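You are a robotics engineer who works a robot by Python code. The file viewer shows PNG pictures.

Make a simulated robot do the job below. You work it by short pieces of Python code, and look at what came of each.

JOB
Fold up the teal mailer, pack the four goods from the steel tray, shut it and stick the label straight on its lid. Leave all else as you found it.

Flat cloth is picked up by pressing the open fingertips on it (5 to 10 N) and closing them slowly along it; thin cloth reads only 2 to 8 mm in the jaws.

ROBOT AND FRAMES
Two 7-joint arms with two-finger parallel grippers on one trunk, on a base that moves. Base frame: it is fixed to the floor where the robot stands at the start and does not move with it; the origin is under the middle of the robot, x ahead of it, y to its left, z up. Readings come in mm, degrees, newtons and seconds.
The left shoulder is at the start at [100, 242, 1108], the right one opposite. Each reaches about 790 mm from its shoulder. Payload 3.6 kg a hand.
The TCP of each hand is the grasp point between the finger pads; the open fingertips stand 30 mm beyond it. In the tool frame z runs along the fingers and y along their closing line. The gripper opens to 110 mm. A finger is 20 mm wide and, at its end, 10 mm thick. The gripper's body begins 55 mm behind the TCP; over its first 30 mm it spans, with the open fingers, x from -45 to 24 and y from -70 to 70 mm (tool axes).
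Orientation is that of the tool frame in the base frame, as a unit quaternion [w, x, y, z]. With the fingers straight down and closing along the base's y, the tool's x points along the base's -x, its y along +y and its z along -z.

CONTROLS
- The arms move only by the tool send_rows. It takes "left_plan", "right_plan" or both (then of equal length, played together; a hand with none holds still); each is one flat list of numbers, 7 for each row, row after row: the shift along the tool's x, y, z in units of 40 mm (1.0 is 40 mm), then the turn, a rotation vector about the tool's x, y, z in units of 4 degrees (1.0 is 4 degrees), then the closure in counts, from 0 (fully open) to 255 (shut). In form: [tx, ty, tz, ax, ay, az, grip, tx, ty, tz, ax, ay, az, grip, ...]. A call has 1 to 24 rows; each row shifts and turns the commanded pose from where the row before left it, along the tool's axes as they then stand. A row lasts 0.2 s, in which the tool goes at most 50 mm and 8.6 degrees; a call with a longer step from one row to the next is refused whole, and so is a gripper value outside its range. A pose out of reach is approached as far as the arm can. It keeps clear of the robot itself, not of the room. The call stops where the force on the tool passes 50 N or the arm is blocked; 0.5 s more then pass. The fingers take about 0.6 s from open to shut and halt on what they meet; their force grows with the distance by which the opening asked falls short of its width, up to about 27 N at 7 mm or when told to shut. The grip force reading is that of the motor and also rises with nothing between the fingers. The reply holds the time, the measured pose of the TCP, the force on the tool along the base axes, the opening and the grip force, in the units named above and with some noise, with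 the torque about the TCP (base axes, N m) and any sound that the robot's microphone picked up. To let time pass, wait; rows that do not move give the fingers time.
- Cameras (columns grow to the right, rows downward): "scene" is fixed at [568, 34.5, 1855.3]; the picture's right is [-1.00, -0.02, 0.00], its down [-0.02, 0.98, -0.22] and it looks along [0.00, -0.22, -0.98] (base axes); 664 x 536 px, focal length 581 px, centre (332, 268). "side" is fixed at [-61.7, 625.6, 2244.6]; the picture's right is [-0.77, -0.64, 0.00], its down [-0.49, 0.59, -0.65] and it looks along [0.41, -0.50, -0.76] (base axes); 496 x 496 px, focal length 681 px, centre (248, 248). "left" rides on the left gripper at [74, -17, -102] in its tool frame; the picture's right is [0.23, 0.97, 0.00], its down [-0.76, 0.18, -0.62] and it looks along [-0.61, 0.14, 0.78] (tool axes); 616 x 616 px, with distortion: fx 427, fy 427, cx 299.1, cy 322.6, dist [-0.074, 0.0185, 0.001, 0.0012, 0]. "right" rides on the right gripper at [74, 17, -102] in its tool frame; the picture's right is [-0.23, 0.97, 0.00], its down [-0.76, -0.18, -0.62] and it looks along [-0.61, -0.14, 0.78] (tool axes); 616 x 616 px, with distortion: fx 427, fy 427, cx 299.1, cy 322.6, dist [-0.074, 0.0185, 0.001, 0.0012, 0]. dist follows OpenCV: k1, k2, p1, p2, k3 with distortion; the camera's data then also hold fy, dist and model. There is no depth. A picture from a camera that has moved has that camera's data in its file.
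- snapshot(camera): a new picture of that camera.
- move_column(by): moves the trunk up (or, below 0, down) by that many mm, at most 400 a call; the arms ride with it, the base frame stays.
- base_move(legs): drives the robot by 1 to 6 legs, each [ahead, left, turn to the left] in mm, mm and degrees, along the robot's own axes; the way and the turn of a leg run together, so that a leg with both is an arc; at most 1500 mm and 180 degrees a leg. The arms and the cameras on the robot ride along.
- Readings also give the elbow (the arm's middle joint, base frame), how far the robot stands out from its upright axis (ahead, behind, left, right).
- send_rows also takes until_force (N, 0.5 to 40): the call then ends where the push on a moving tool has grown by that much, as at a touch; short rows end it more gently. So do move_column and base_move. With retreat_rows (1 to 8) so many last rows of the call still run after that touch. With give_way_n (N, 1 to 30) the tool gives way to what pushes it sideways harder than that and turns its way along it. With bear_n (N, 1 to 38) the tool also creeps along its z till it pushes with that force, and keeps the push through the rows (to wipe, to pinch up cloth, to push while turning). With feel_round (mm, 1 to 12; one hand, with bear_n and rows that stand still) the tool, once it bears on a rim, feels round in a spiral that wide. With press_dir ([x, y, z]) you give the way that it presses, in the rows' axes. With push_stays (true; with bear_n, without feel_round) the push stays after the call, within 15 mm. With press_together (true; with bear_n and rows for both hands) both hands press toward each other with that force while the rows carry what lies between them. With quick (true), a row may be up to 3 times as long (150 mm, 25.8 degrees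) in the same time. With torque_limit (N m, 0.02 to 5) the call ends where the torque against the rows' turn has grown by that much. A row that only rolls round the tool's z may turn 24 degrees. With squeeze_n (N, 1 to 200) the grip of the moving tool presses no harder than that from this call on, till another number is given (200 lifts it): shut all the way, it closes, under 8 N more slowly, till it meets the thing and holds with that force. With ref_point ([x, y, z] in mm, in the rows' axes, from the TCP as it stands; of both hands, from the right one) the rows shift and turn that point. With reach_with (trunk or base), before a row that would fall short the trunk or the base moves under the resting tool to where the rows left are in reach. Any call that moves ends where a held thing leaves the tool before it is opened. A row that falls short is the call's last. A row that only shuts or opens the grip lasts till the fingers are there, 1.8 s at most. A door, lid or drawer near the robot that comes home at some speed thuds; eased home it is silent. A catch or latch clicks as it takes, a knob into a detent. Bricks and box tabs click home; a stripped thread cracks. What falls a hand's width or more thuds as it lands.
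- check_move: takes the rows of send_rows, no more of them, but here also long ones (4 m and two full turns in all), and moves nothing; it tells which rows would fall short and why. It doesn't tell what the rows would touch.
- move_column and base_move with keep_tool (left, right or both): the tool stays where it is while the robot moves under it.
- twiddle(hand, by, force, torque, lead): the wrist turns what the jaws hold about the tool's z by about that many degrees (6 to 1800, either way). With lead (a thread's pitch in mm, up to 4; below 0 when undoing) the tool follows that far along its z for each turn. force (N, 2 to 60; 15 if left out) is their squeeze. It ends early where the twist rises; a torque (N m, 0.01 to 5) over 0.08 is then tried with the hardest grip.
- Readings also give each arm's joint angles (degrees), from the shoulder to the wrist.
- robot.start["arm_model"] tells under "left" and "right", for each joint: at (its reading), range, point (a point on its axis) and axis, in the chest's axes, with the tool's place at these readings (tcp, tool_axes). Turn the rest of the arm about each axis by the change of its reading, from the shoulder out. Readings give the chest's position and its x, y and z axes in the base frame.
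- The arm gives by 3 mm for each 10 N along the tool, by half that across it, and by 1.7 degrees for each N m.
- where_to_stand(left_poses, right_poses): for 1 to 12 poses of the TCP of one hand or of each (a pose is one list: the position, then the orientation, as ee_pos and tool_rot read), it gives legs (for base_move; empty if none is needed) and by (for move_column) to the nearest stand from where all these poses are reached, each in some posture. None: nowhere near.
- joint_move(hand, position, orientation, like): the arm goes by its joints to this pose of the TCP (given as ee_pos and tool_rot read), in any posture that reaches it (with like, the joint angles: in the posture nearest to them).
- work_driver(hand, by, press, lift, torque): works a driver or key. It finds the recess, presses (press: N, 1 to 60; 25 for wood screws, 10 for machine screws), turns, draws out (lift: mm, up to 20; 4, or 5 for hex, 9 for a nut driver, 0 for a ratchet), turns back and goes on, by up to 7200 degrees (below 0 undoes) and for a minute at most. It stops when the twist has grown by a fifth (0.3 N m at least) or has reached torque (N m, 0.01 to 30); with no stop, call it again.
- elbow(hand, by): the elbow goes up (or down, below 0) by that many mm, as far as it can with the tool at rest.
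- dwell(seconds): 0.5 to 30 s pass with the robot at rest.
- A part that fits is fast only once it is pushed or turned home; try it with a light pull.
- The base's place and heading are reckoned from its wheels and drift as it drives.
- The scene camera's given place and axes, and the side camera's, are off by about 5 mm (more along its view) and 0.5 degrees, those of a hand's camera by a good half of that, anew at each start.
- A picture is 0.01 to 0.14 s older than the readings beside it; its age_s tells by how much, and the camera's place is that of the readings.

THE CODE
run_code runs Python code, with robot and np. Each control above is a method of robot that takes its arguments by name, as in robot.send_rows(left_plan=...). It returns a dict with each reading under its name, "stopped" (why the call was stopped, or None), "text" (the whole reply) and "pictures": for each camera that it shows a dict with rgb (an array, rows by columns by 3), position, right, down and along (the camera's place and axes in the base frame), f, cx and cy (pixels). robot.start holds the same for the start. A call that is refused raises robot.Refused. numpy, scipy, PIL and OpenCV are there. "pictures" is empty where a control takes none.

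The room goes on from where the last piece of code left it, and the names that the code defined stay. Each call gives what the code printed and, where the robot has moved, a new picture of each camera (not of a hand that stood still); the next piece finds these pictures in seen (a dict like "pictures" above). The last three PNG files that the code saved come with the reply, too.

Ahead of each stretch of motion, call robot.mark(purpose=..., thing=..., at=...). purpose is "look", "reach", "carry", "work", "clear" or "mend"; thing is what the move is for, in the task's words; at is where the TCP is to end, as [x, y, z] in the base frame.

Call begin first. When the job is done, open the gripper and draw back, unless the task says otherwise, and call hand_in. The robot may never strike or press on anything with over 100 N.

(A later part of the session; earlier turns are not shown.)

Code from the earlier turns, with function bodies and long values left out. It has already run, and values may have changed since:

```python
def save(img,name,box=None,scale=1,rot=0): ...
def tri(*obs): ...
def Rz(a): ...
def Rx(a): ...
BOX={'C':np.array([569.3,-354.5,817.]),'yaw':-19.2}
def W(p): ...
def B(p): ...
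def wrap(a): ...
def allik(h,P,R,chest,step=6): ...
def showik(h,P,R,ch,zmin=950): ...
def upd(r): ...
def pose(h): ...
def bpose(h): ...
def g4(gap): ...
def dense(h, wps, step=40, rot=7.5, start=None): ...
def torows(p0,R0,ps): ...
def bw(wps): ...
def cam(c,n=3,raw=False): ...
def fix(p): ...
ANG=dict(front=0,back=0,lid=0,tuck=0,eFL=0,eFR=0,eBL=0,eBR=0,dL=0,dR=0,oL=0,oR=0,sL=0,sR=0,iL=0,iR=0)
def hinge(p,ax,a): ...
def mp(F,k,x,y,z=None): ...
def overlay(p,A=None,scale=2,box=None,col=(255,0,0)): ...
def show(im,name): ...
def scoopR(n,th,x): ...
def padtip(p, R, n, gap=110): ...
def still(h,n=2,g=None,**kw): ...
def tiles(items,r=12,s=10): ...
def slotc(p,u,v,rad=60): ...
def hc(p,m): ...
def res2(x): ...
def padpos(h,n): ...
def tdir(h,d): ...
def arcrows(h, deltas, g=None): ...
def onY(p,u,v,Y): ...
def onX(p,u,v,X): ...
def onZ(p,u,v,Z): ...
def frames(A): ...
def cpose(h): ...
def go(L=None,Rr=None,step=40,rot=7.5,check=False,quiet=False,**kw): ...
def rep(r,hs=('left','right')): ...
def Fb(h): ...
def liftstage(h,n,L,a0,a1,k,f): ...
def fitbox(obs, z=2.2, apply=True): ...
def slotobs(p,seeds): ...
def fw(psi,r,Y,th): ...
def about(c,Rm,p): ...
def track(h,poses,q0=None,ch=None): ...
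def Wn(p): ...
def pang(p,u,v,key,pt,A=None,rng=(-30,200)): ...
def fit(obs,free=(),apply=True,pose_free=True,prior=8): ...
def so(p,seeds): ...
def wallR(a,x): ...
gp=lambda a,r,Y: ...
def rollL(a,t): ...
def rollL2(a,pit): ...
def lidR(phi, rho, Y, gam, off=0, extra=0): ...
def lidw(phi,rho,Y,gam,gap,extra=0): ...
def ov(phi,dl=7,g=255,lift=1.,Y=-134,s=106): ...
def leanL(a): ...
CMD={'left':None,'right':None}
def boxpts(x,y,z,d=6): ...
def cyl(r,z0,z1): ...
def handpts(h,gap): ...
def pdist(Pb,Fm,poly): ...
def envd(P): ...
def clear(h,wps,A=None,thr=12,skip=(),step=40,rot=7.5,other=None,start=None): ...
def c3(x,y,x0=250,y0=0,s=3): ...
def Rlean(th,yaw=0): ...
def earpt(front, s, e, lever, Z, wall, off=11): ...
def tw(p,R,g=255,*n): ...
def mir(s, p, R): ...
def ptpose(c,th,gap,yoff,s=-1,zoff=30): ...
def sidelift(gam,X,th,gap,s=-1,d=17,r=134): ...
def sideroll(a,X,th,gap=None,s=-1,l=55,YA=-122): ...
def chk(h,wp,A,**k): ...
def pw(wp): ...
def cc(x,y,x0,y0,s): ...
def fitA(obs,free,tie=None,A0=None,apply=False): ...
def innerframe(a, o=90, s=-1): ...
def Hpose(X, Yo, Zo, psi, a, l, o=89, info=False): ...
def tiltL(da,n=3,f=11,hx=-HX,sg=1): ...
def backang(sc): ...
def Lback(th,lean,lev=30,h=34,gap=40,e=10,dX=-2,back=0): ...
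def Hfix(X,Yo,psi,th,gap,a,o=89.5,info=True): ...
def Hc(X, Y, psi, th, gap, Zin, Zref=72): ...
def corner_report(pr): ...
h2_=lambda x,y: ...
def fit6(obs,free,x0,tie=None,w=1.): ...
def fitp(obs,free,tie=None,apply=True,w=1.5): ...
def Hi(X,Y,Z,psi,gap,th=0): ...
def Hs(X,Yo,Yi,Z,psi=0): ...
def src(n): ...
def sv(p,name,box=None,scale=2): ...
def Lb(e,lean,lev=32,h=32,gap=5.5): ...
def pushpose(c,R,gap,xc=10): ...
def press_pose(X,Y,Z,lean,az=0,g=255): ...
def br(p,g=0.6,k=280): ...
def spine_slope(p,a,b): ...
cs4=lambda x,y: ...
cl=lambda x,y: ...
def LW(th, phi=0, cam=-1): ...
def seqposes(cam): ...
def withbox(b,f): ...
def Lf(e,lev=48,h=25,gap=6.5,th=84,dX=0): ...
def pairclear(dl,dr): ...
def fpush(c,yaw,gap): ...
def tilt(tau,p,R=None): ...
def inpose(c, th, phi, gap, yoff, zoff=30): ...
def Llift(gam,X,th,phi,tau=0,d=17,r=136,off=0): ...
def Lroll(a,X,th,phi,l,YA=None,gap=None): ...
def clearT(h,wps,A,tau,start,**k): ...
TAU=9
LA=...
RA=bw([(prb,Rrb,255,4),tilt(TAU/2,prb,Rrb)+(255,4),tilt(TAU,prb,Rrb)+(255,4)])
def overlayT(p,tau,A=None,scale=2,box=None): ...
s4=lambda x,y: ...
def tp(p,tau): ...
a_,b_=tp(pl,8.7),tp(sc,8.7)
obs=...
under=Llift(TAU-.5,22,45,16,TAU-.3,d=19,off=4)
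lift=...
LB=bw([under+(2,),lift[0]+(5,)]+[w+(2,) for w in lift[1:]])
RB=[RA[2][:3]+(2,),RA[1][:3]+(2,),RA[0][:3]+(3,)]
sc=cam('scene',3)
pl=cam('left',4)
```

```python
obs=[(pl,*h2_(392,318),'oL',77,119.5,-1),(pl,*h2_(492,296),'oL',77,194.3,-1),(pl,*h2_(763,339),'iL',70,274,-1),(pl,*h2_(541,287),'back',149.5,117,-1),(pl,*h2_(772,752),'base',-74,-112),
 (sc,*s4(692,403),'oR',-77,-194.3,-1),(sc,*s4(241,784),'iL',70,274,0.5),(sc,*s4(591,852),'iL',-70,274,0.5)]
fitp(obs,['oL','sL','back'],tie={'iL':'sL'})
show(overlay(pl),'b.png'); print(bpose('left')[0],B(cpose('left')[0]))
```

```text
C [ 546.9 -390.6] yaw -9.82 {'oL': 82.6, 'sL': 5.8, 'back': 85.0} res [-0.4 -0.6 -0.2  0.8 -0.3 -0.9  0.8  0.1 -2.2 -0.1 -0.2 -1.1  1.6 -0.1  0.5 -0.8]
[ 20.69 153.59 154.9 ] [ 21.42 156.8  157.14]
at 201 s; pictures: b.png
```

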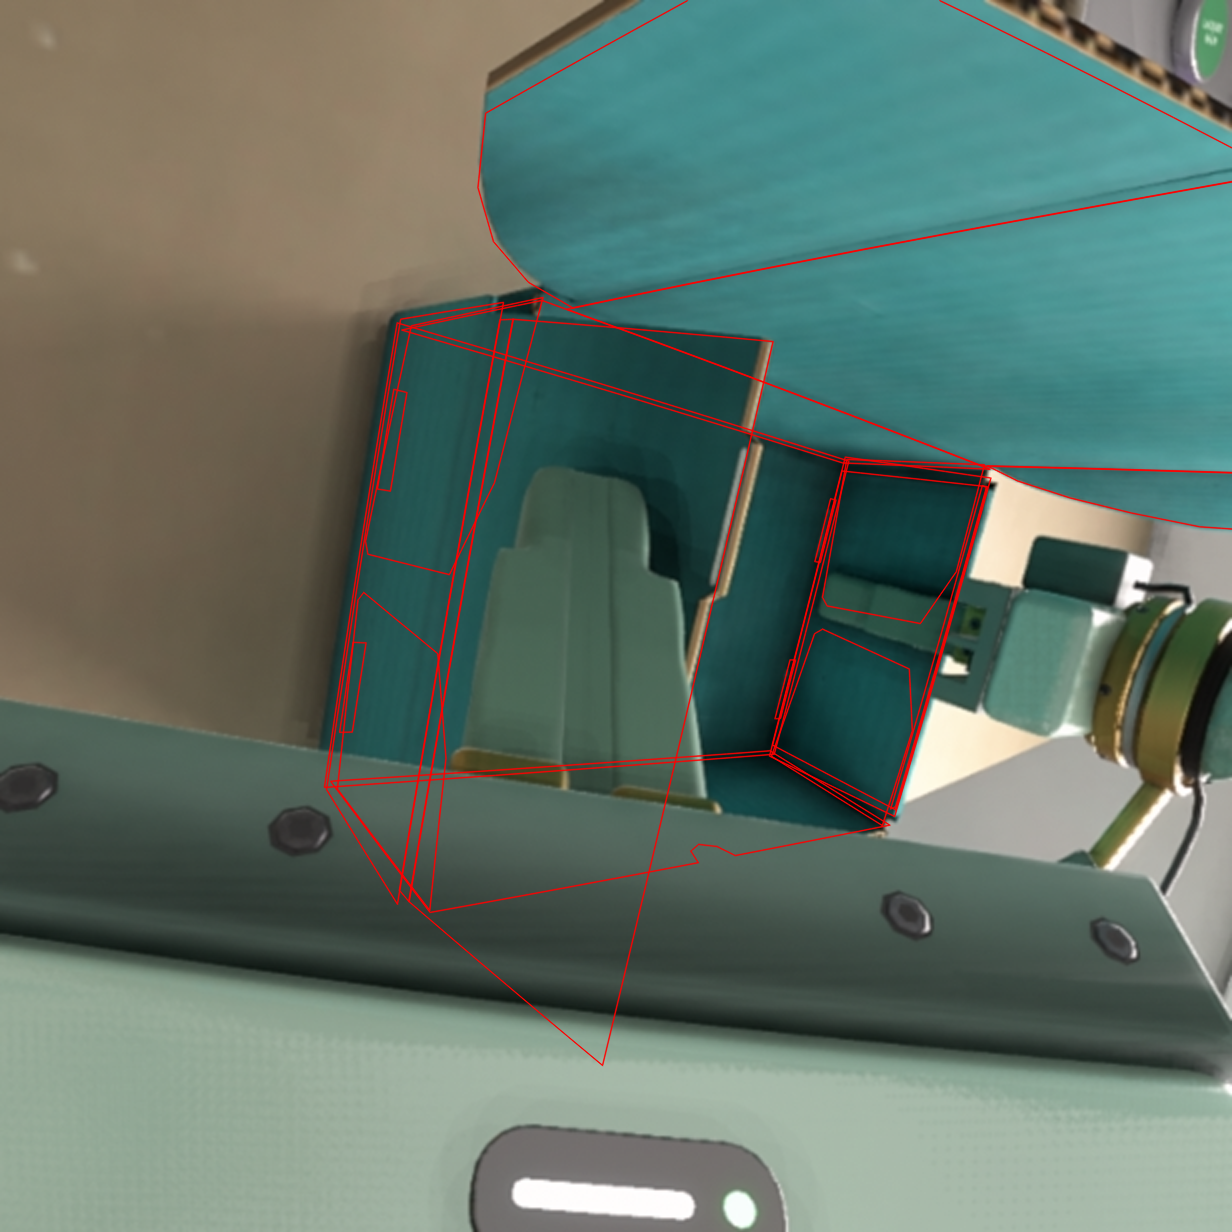

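```python
CMD['left']=None
roll=[Lroll(12,28,31,27,59,gap=0),Lroll(28,28,27,27,59,gap=10),Lroll(45,28,23,27,57,YA=127),Lroll(60,28,20,27,54,YA=128),Lroll(72,28,18,27,52,YA=127)]
robot.mark(purpose='work',thing='mailer left side wall',at=list(map(float,W(roll[-1][0]))))
r=go(L=bw(roll),step=12,until_force=14); rep(r,('right',))
ANG.update(oL=90,sL=60,iL=12,eFL=90,eBL=90)
sc=cam('scene',3); pl=cam('left',4); sd=cam('side',4)
show(overlay(sc,scale=4,box=(230,0,460,360)),'a.png'); show(overlay(pl),'b.png'); save(br(sd),'c.png',(240,200,390,320),8)
```

```text
t 204.8 stopped: None
left Btcp [ 24.2 105.7 114.9] tip [37.9 97.4 89.5] z [ 0.45 -0.28 -0.85] x [0.89 0.14 0.43] F [-0.6  1.4  1.9] M [-0.05  0.02 -0.03] gap 65.7 0.1 q [  86   36 -102  118   64  -74  -57]
  > stops so far: 1, the hardest at 54 N
t 204.8 stopped: None
right Btcp [  12.4 -115.    48.2] tip [  12.1 -115.2   18.2] z [-0.01 -0.01 -1.  ] x [-1.    0.    0.01] F [ 0.2 -2.  -1.6] M [-0.01  0.13  0.  ] gap 9.0 26.9 q [  68   31  -80   94   99 -105   91]
  > stops so far: 1, the hardest at 54 N
at 205 s; pictures: scene, left, side, a.png, b.png, c.png
```

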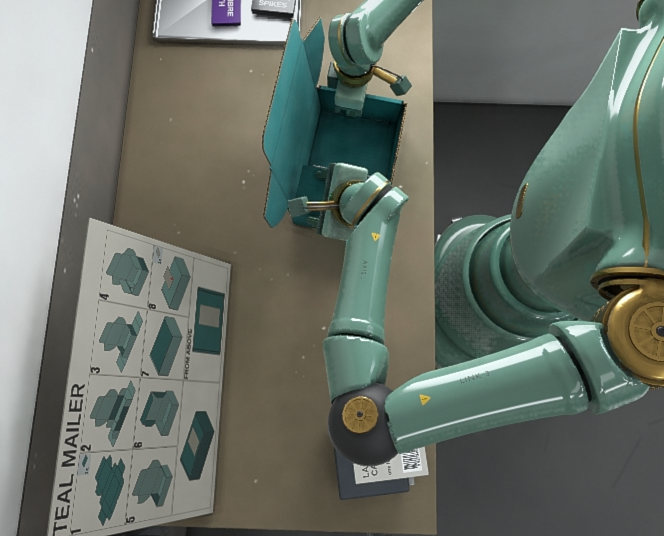

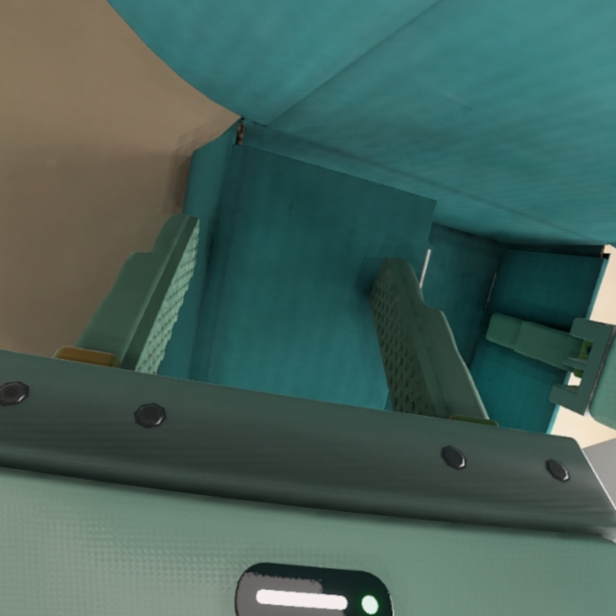

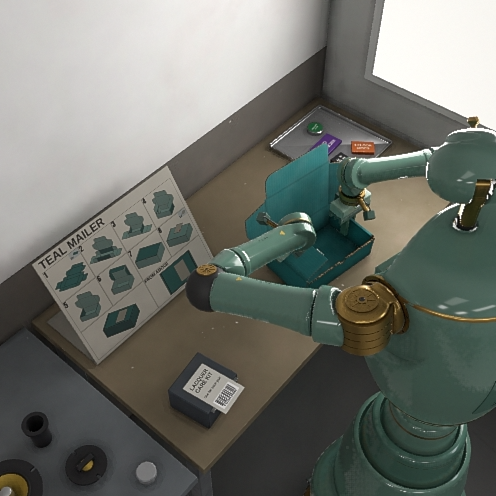

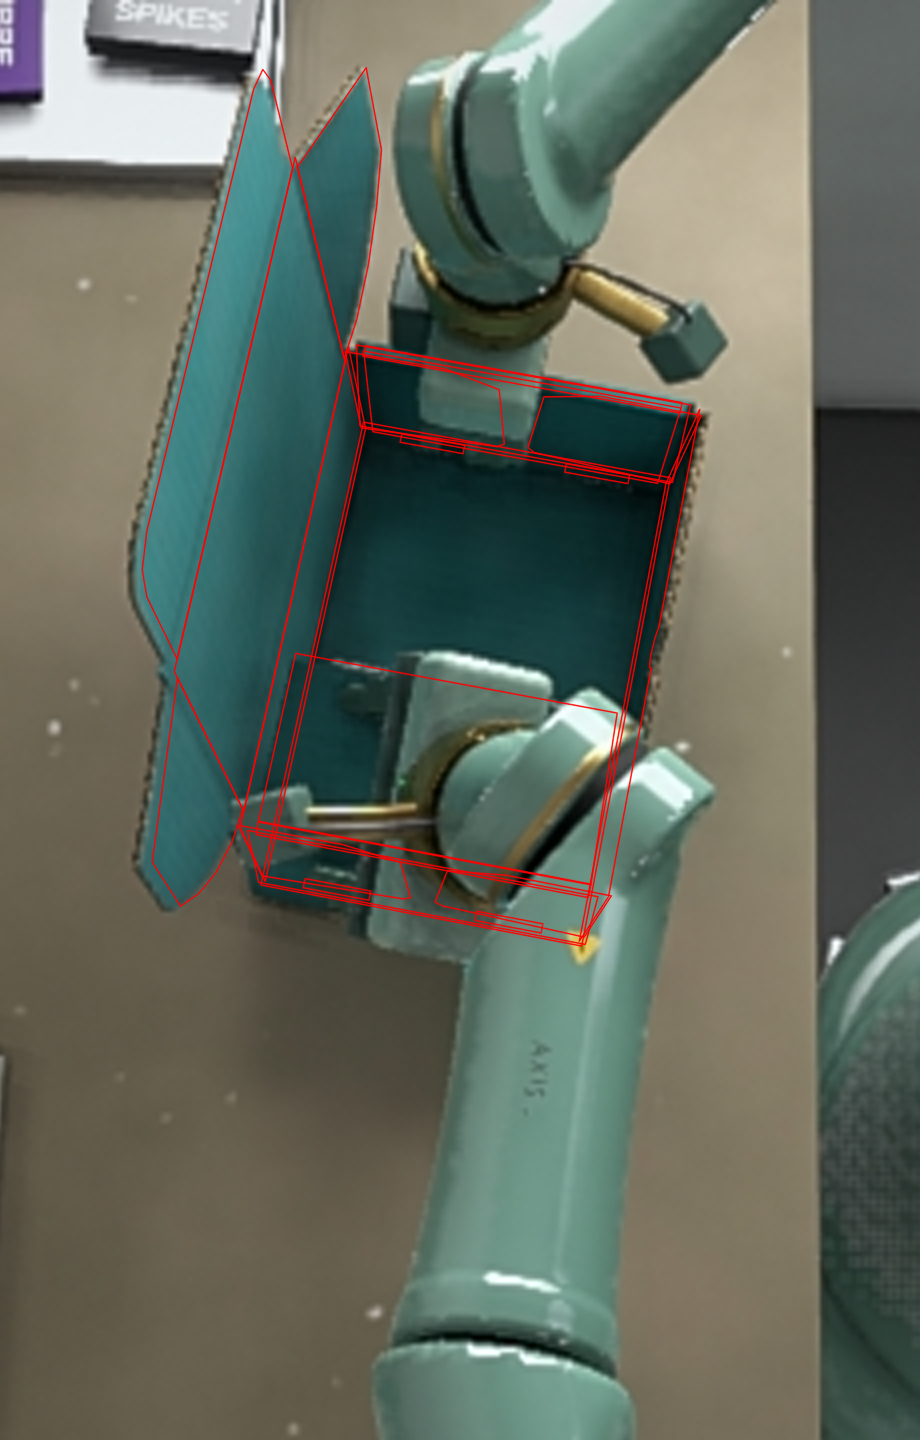

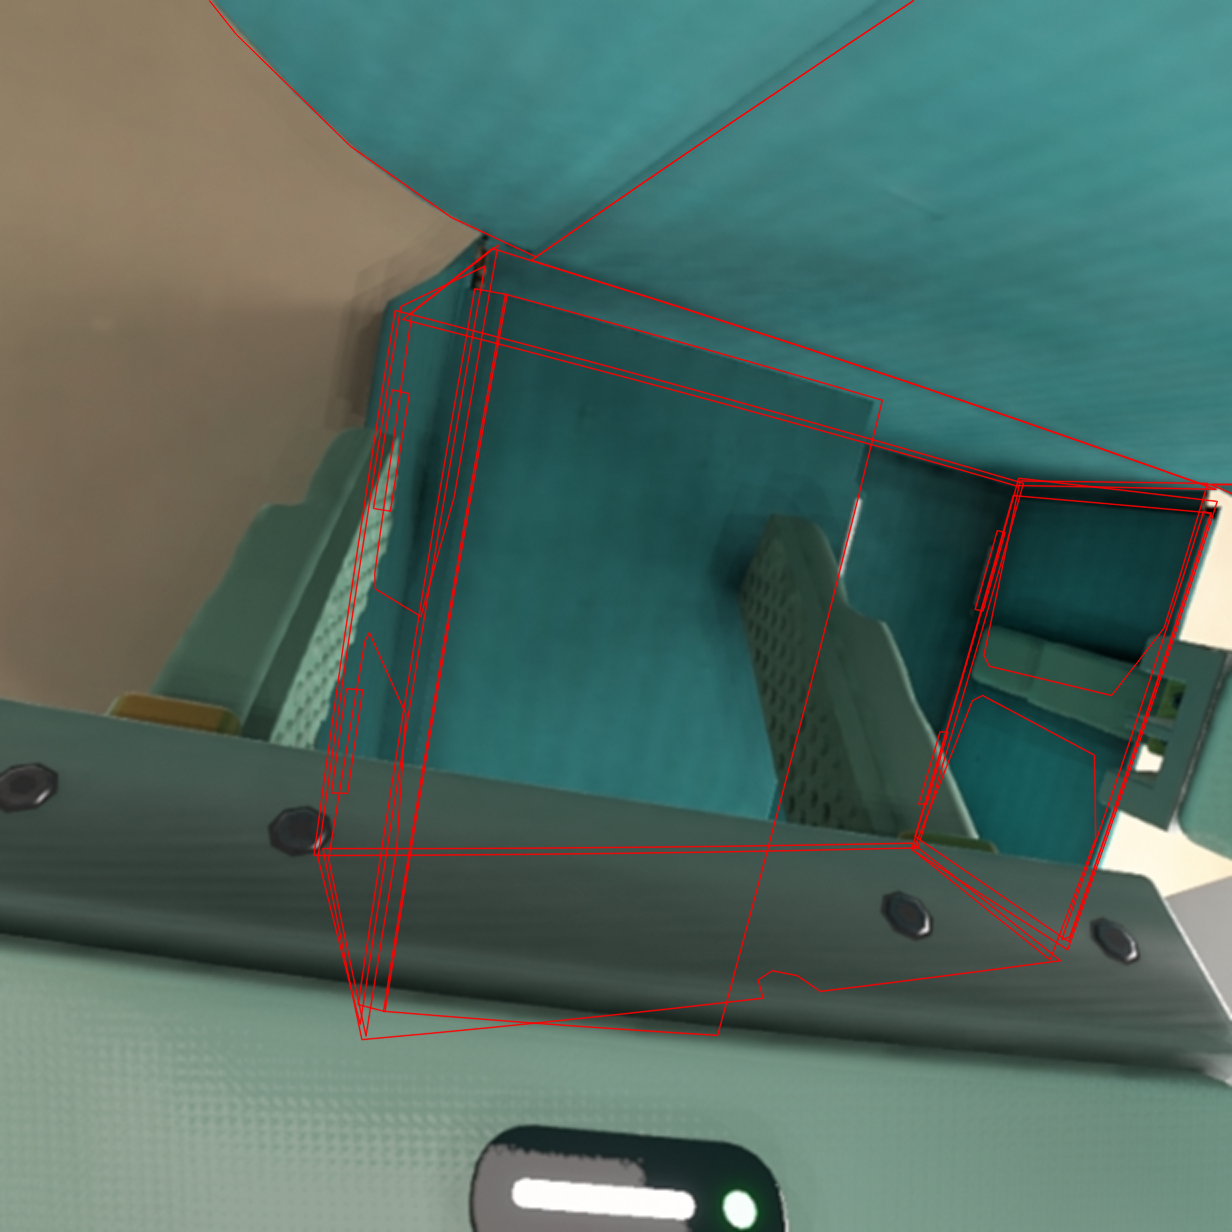

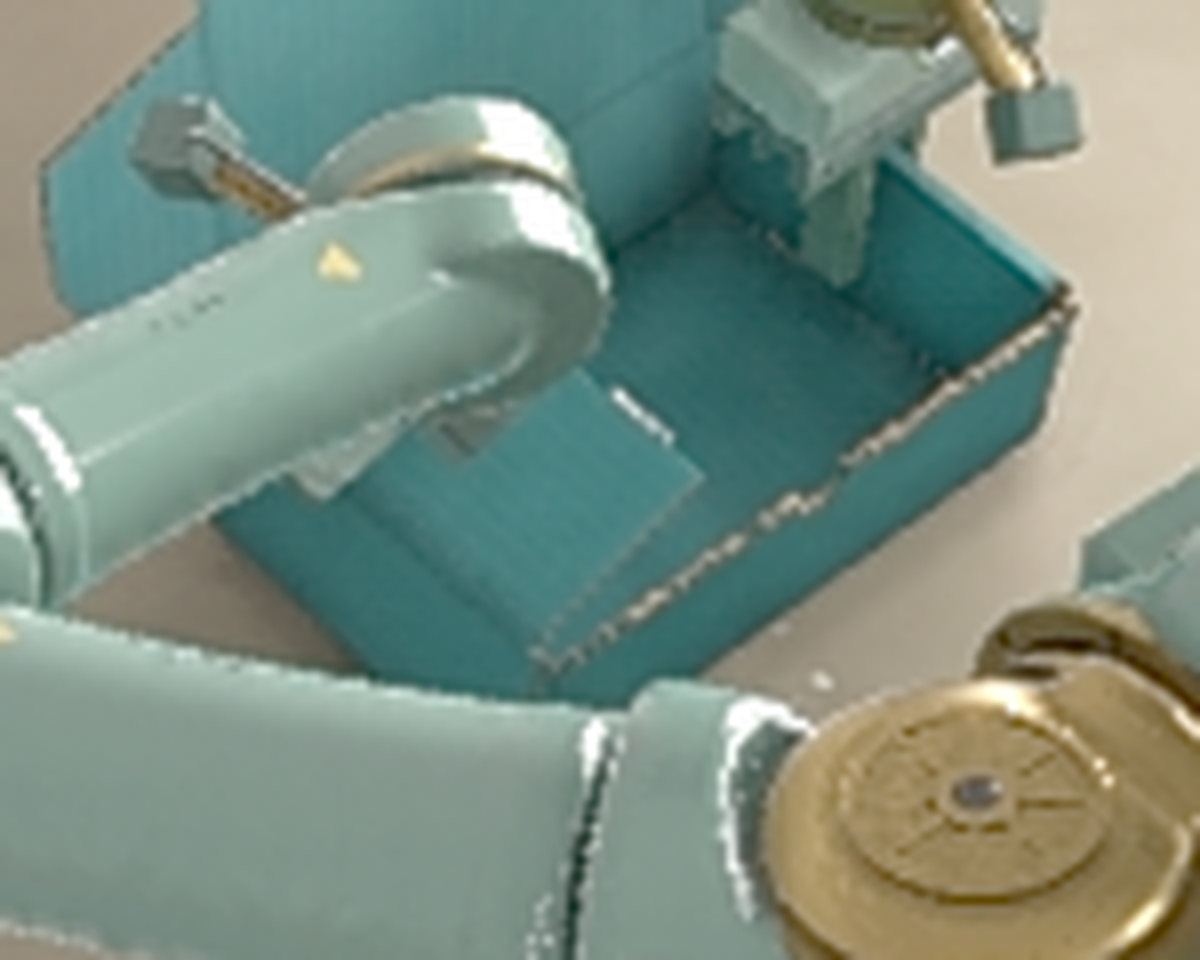

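```python
obs=[(pl,*h2_(387,303),'oL',77,119.5,-1),(pl,*h2_(872,402),'iL',70,274,-1),(pl,*h2_(484,236),'back',149.5,117,-1),(pl,*h2_(1012,483),'base',74,-112),(pl,*h2_(1216,509),'oR',77,-194.3,-1),(sc,*s4(692,403),'oR',-77,-194.3,-1)]
fitp(obs,['sL','back'])
print(bpose('left')[0],B(cpose('left')[0]))
CMD['left']=None
roll=[Lroll(86,28,16,27,50,YA=124.5),Lroll(100,28,13,27,48,YA=122.5),Lroll(115,28,10,27,48,YA=122),Lroll(130,28,7,27,48,YA=122),Lroll(145,28,4,27,49,YA=122),Lroll(158,28,1,27,50,YA=122)]
robot.mark(purpose='work',thing='mailer left side wall',at=list(map(float,W(roll[-1][0]))))
r=go(L=bw(roll),step=7,until_force=10); rep(r,('right',))
ANG.update(oL=90,sL=75,iL=83)
sc=cam('scene',3); pl=cam('left',4); sd=cam('side',4)
show(overlay(pl),'b.png'); save(br(sd),'c.png',(240,200,390,320),8); save(br(pl),'a.png',(160,80,460,400),4)
```

```text
C [ 546.5 -389. ] yaw -10.07 {'sL': 63.7, 'back': 85.8} res [-1.  -0.1 -0.  -0.1  1.1  0.2 -2.   0.8  0.9 -1.   0.3 -0.1]
[ 24.49 104.3  114.9 ] [ 23.57 103.88 114.38]
t 207.7 stopped: None
left Btcp [ 23.4 109.   63.4] tip [ 37.  108.6  36.7] z [ 0.45 -0.01 -0.89] x [0.89 0.   0.45] F [0.6 0.7 3. ] M [-0.    0.02  0.05] gap 29.2 2.3 q [  85   26 -109  110   69  -88  -54]
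  > stops so far: 1, the hardest at 54 N
t 207.7 stopped: None
right Btcp [  13.5 -116.5   48.7] tip [  13.3 -116.7   18.7] z [-0.01 -0.01 -1.  ] x [-1.   -0.    0.01] F [ 0.6 -2.  -1.1] M [-0.01  0.1  -0.11] gap 9.0 27.2 q [  68   31  -80   94   99 -105   91]
  > stops so far: 1, the hardest at 54 N
at 208 s; pictures: scene, left, side, b.png, c.png, a.png
```

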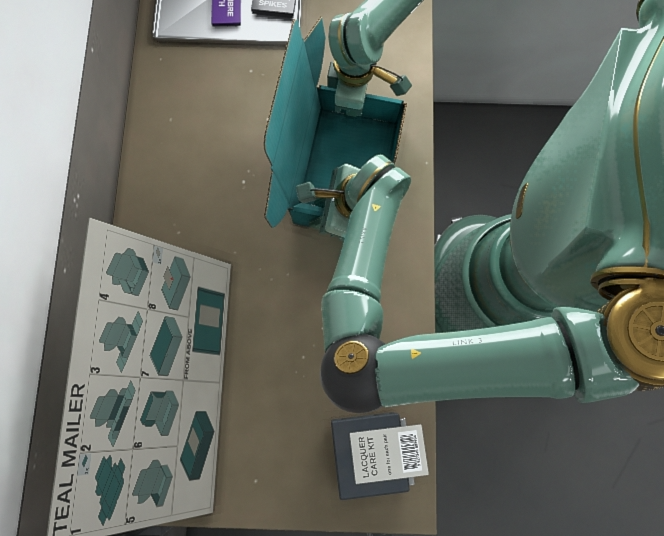

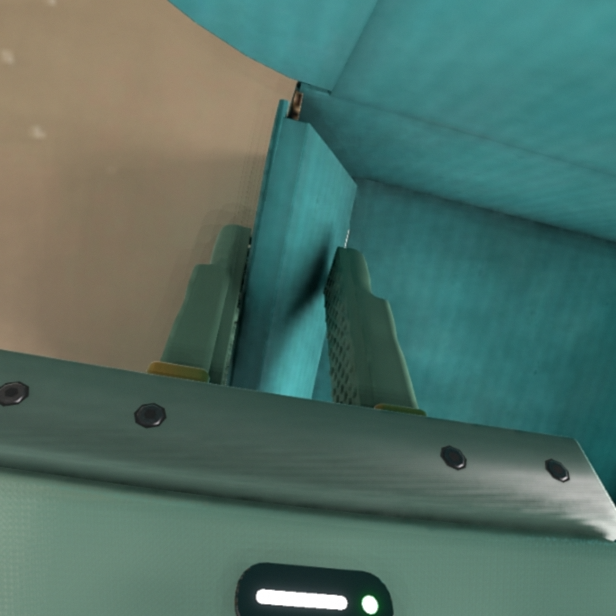

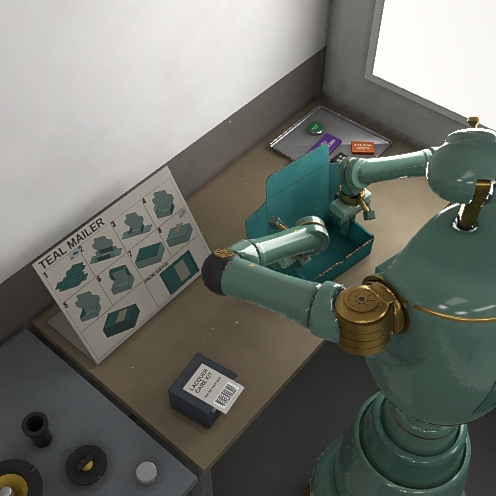

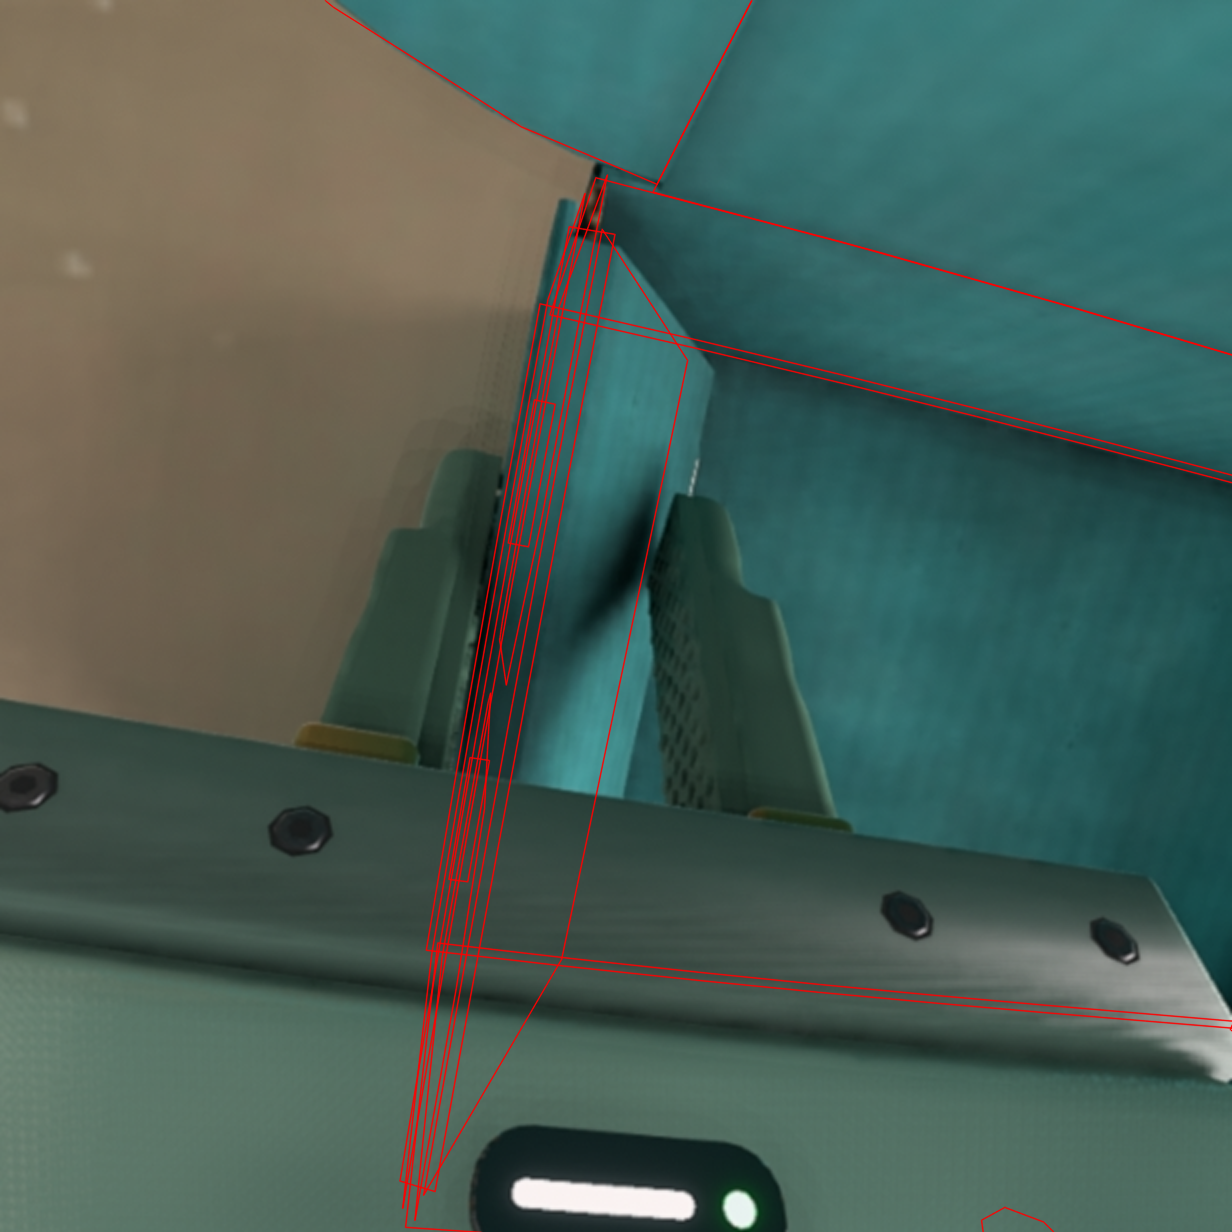

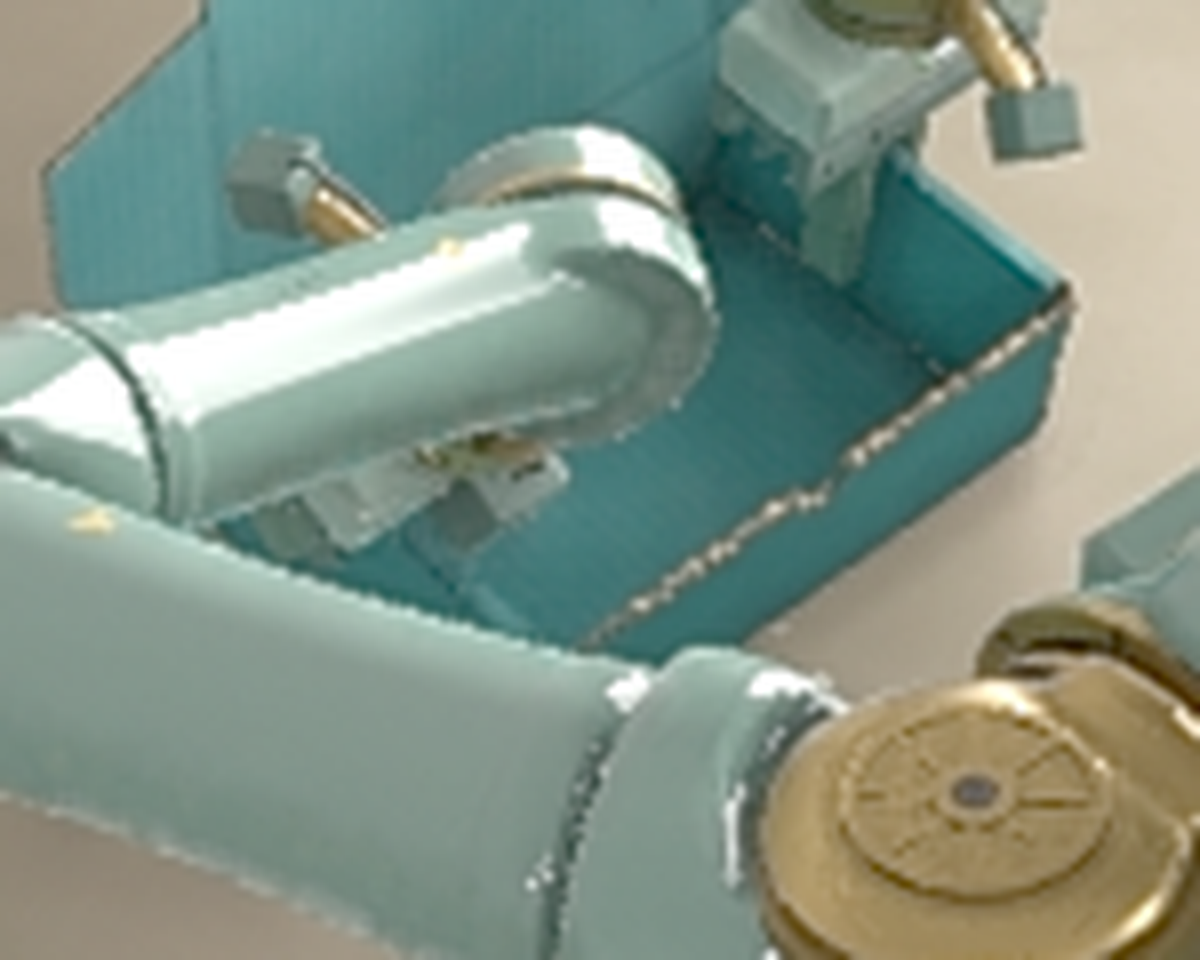

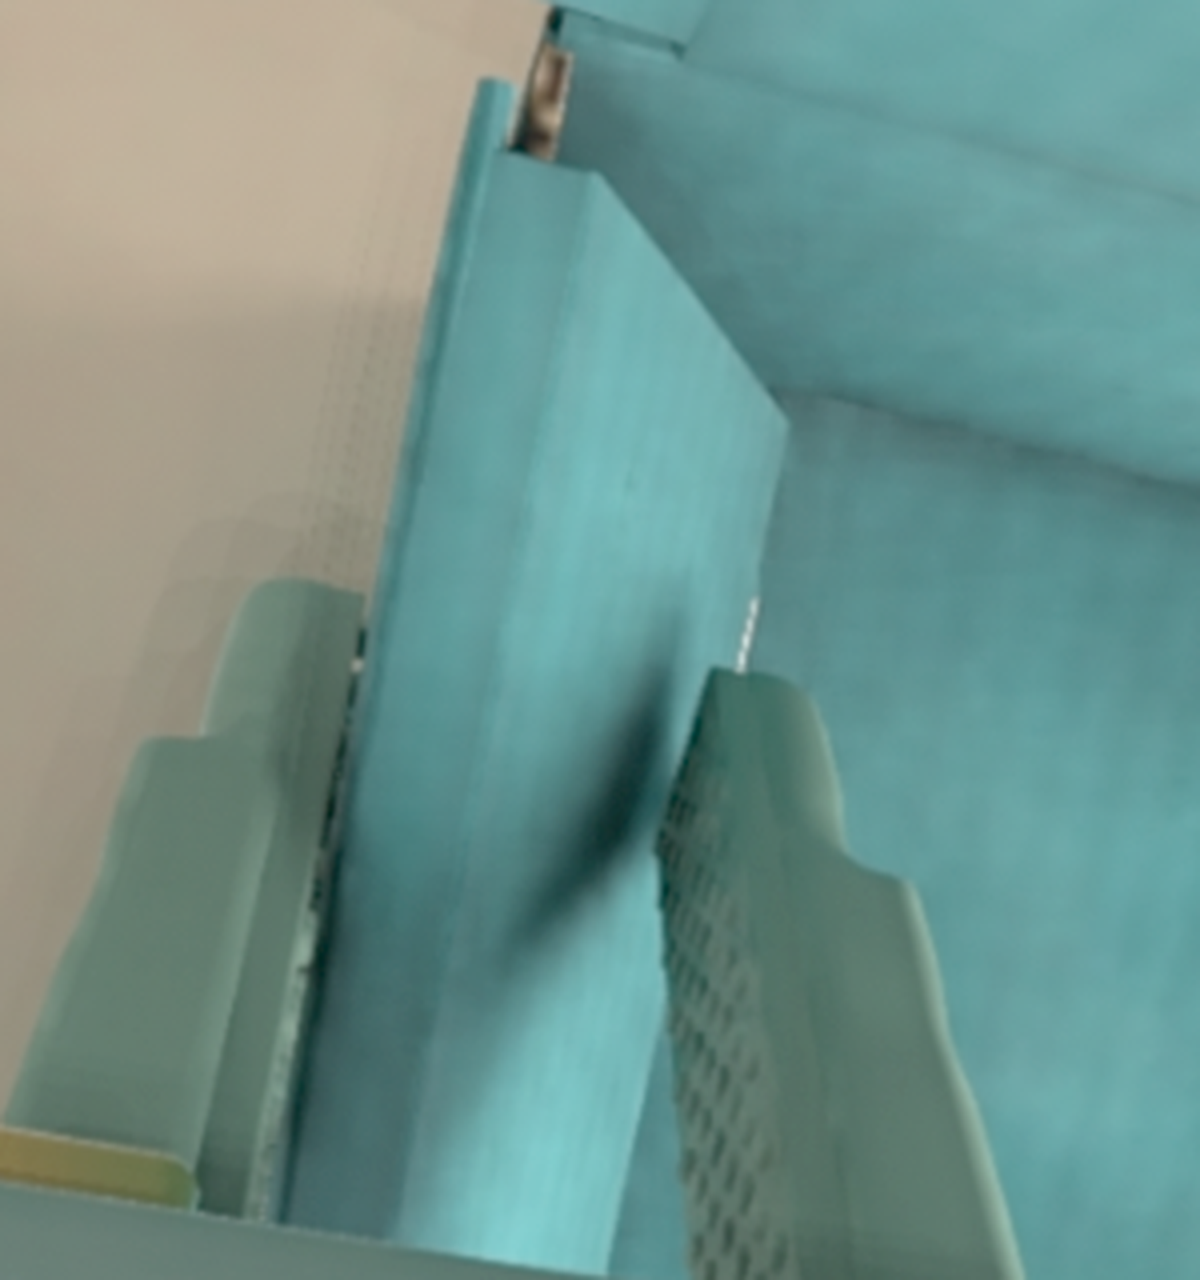

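```python
obs=[(pl,*h2_(563,200),'oL',77,194.3,-1),(pl,*h2_(714,372),'iL',70,274,-1),(pl,*h2_(660,186),'back',149.5,109.5),(pl,*h2_(1200,478),'base',74,-40),(sc,*s4(692,403),'oR',-77,-194.3,-1)]
fitp([obs[i] for i in (0,1,2,4)],['iL','oL'],apply=False)
pb,Rb=bpose('left'); print(pb,B(cpose('left')[0]))
CMD['left']=None
R27=LW(0,27,1)
wp=[(np.array([23,111.5,60]),R27,g4(21),2),(np.array([23,114.2,57]),R27,g4(14),2),(np.array([23,116.3,55]),R27,255,3)]
r=go(L=bw(wp),squeeze_n=12,until_force=14); rep(r,('right',))
pl=cam('left',4); save(br(pl),'a.png',(160,60,460,400),4)
```

```text
C [ 546.1 -389.8] yaw -9.95 {'iL': 81.2, 'oL': 89.9} res [ 0.7 -2.6  0.3 -1.7 -1.   3.6  0.4 -0.6]
[ 23.35 108.97  63.4 ] [ 23.29 108.01  61.89]
t 209.9 stopped: stopped in row 7 (left hand): the force on the tool changed by as much as was asked; the commanded pose now lies on the row's line, as far along as the tool got
left Btcp [ 22.2 112.9  59.4] tip [ 36.  112.5  32.8] z [ 0.46 -0.01 -0.89] x [0.89 0.01 0.46] F [-0.3  2.9  5.3] M [-0.19 -0.06  0.01] gap 21.5 9.5 q [  85   26 -109  110   68  -88  -54]
  > stops so far: 1, the hardest at 54 N
t 209.9 stopped: stopped in row 7 (left hand): the force on the tool changed by as much as was asked; the commanded pose now lies on the row's line, as far along as the tool got
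right Btcp [  13.4 -116.3   48.2] tip [  13.2 -116.5   18.2] z [-0.01 -0.01 -1.  ] x [-1.   -0.    0.01] F [-0.6 -2.3 -1.6] M [ 0.01  0.   -0.03] gap 9.0 27.0 q [  68   31  -80   94   99 -105   91]
  > stops so far: 1, the hardest at 54 N
at 210 s; pictures: scene, left, side, a.png
```

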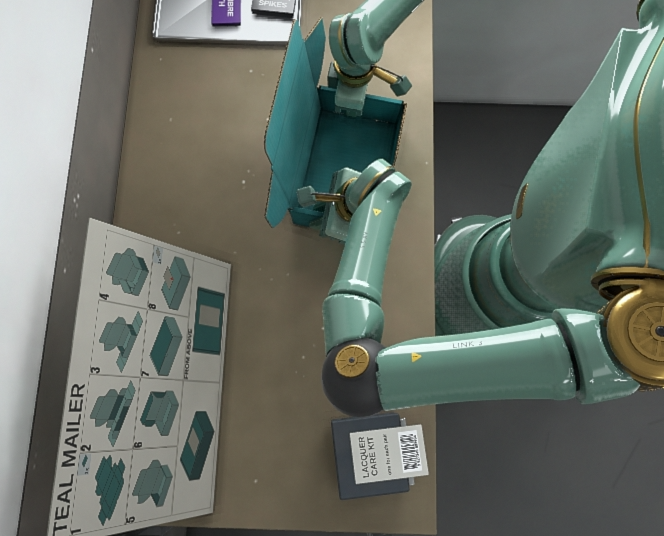

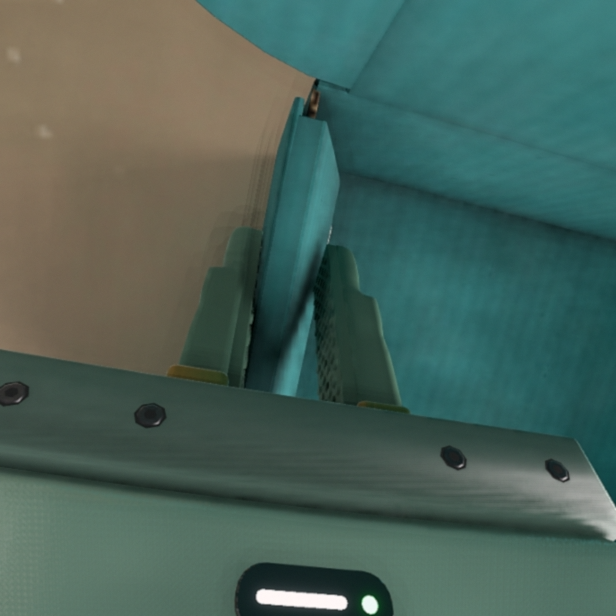

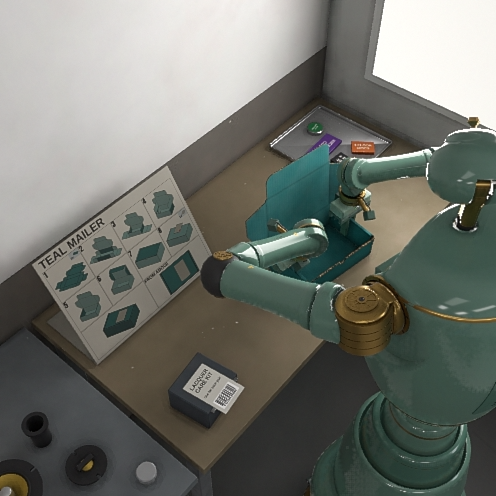

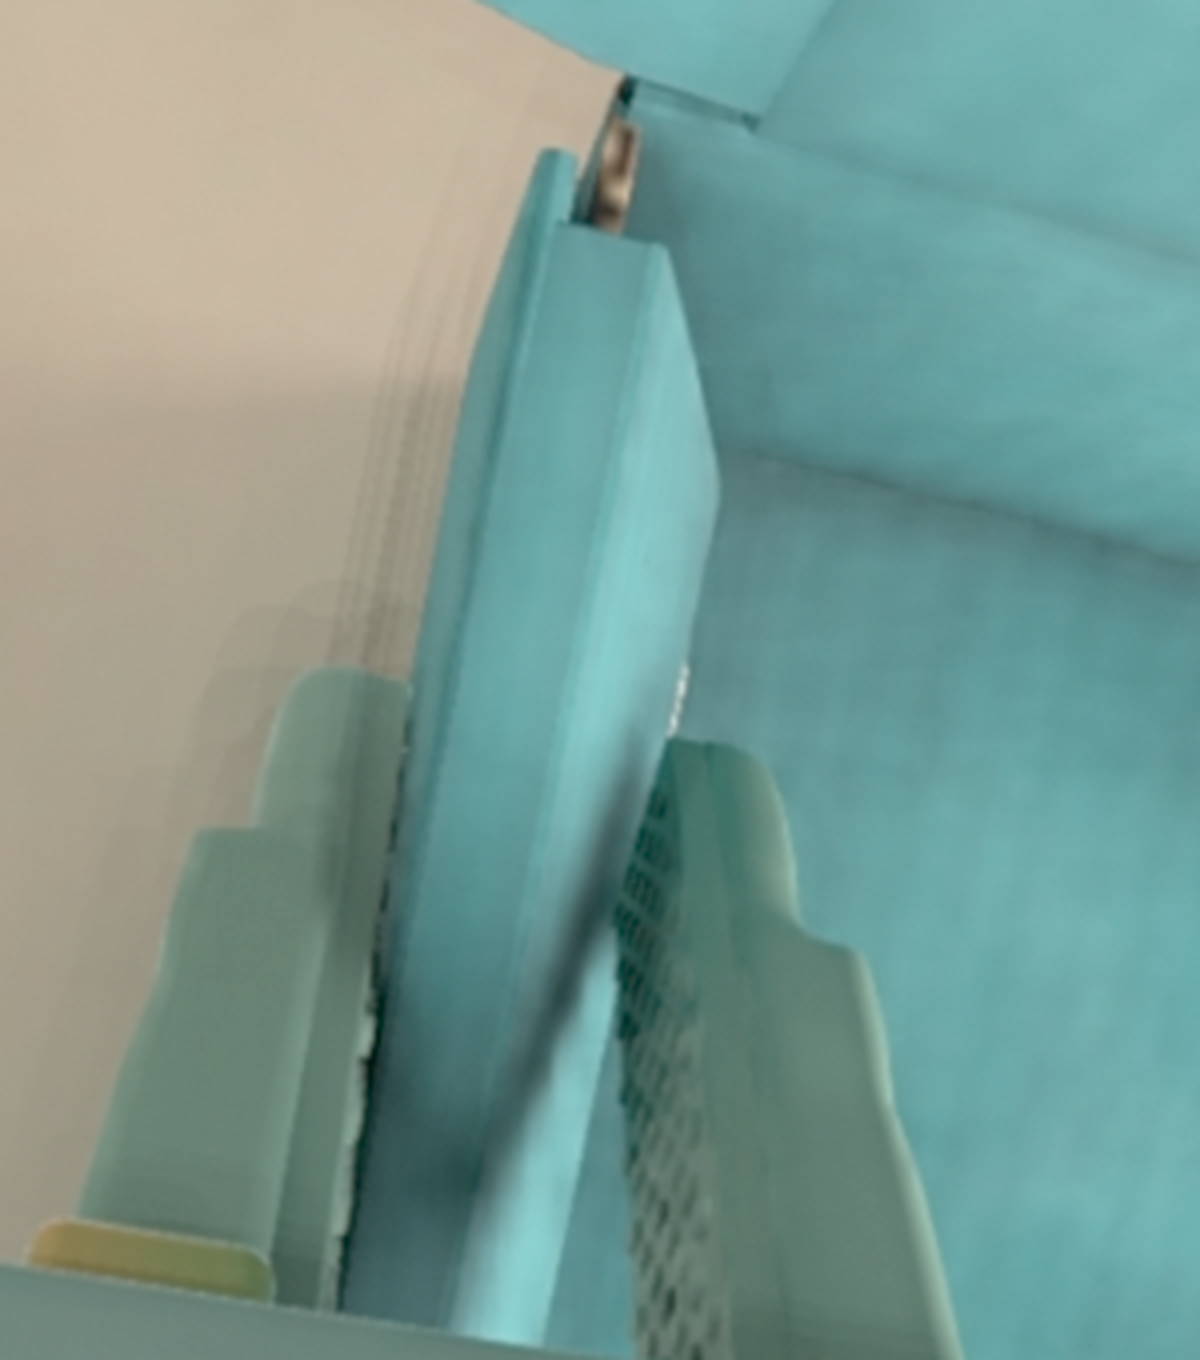

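```python
CMD['left']=None
pb,Rb=bpose('left')
wp=[(np.array([22.5,113.2,61]),R27,g4(17),1),(np.array([22.5,114.8,62]),R27,g4(11),1),(np.array([22.5,116.3,62.5]),R27,255,3)]
r=go(L=bw(wp),squeeze_n=200); rep(r,('right',))
pl=cam('left',4); save(br(pl),'a.png',(160,60,460,400),4)
```

```text
t 212.2 stopped: None
left Btcp [ 22.2 114.5  61.3] tip [ 35.6 114.6  34.5] z [ 0.45  0.   -0.89] x [0.89 0.   0.45] F [-1.8  9.6  1.8] M [-0.03 -0.08 -0.06] gap 11.1 23.6 q [  85   26 -109  110   70  -89  -54]
  > stops so far: 1, the hardest at 54 N
t 212.2 stopped: None
right Btcp [  15.  -118.3   46.9] tip [  14.7 -118.5   16.9] z [-0.01 -0.01 -1.  ] x [-1.   -0.    0.01] F [-1.2 -8.9 -0.4] M [-0.07  0.01 -0.1 ] gap 9.0 26.9 q [  68   31  -80   94   99 -105   91]
  > stops so far: 1, the hardest at 54 N
at 212 s; pictures: scene, left, side, a.png
```

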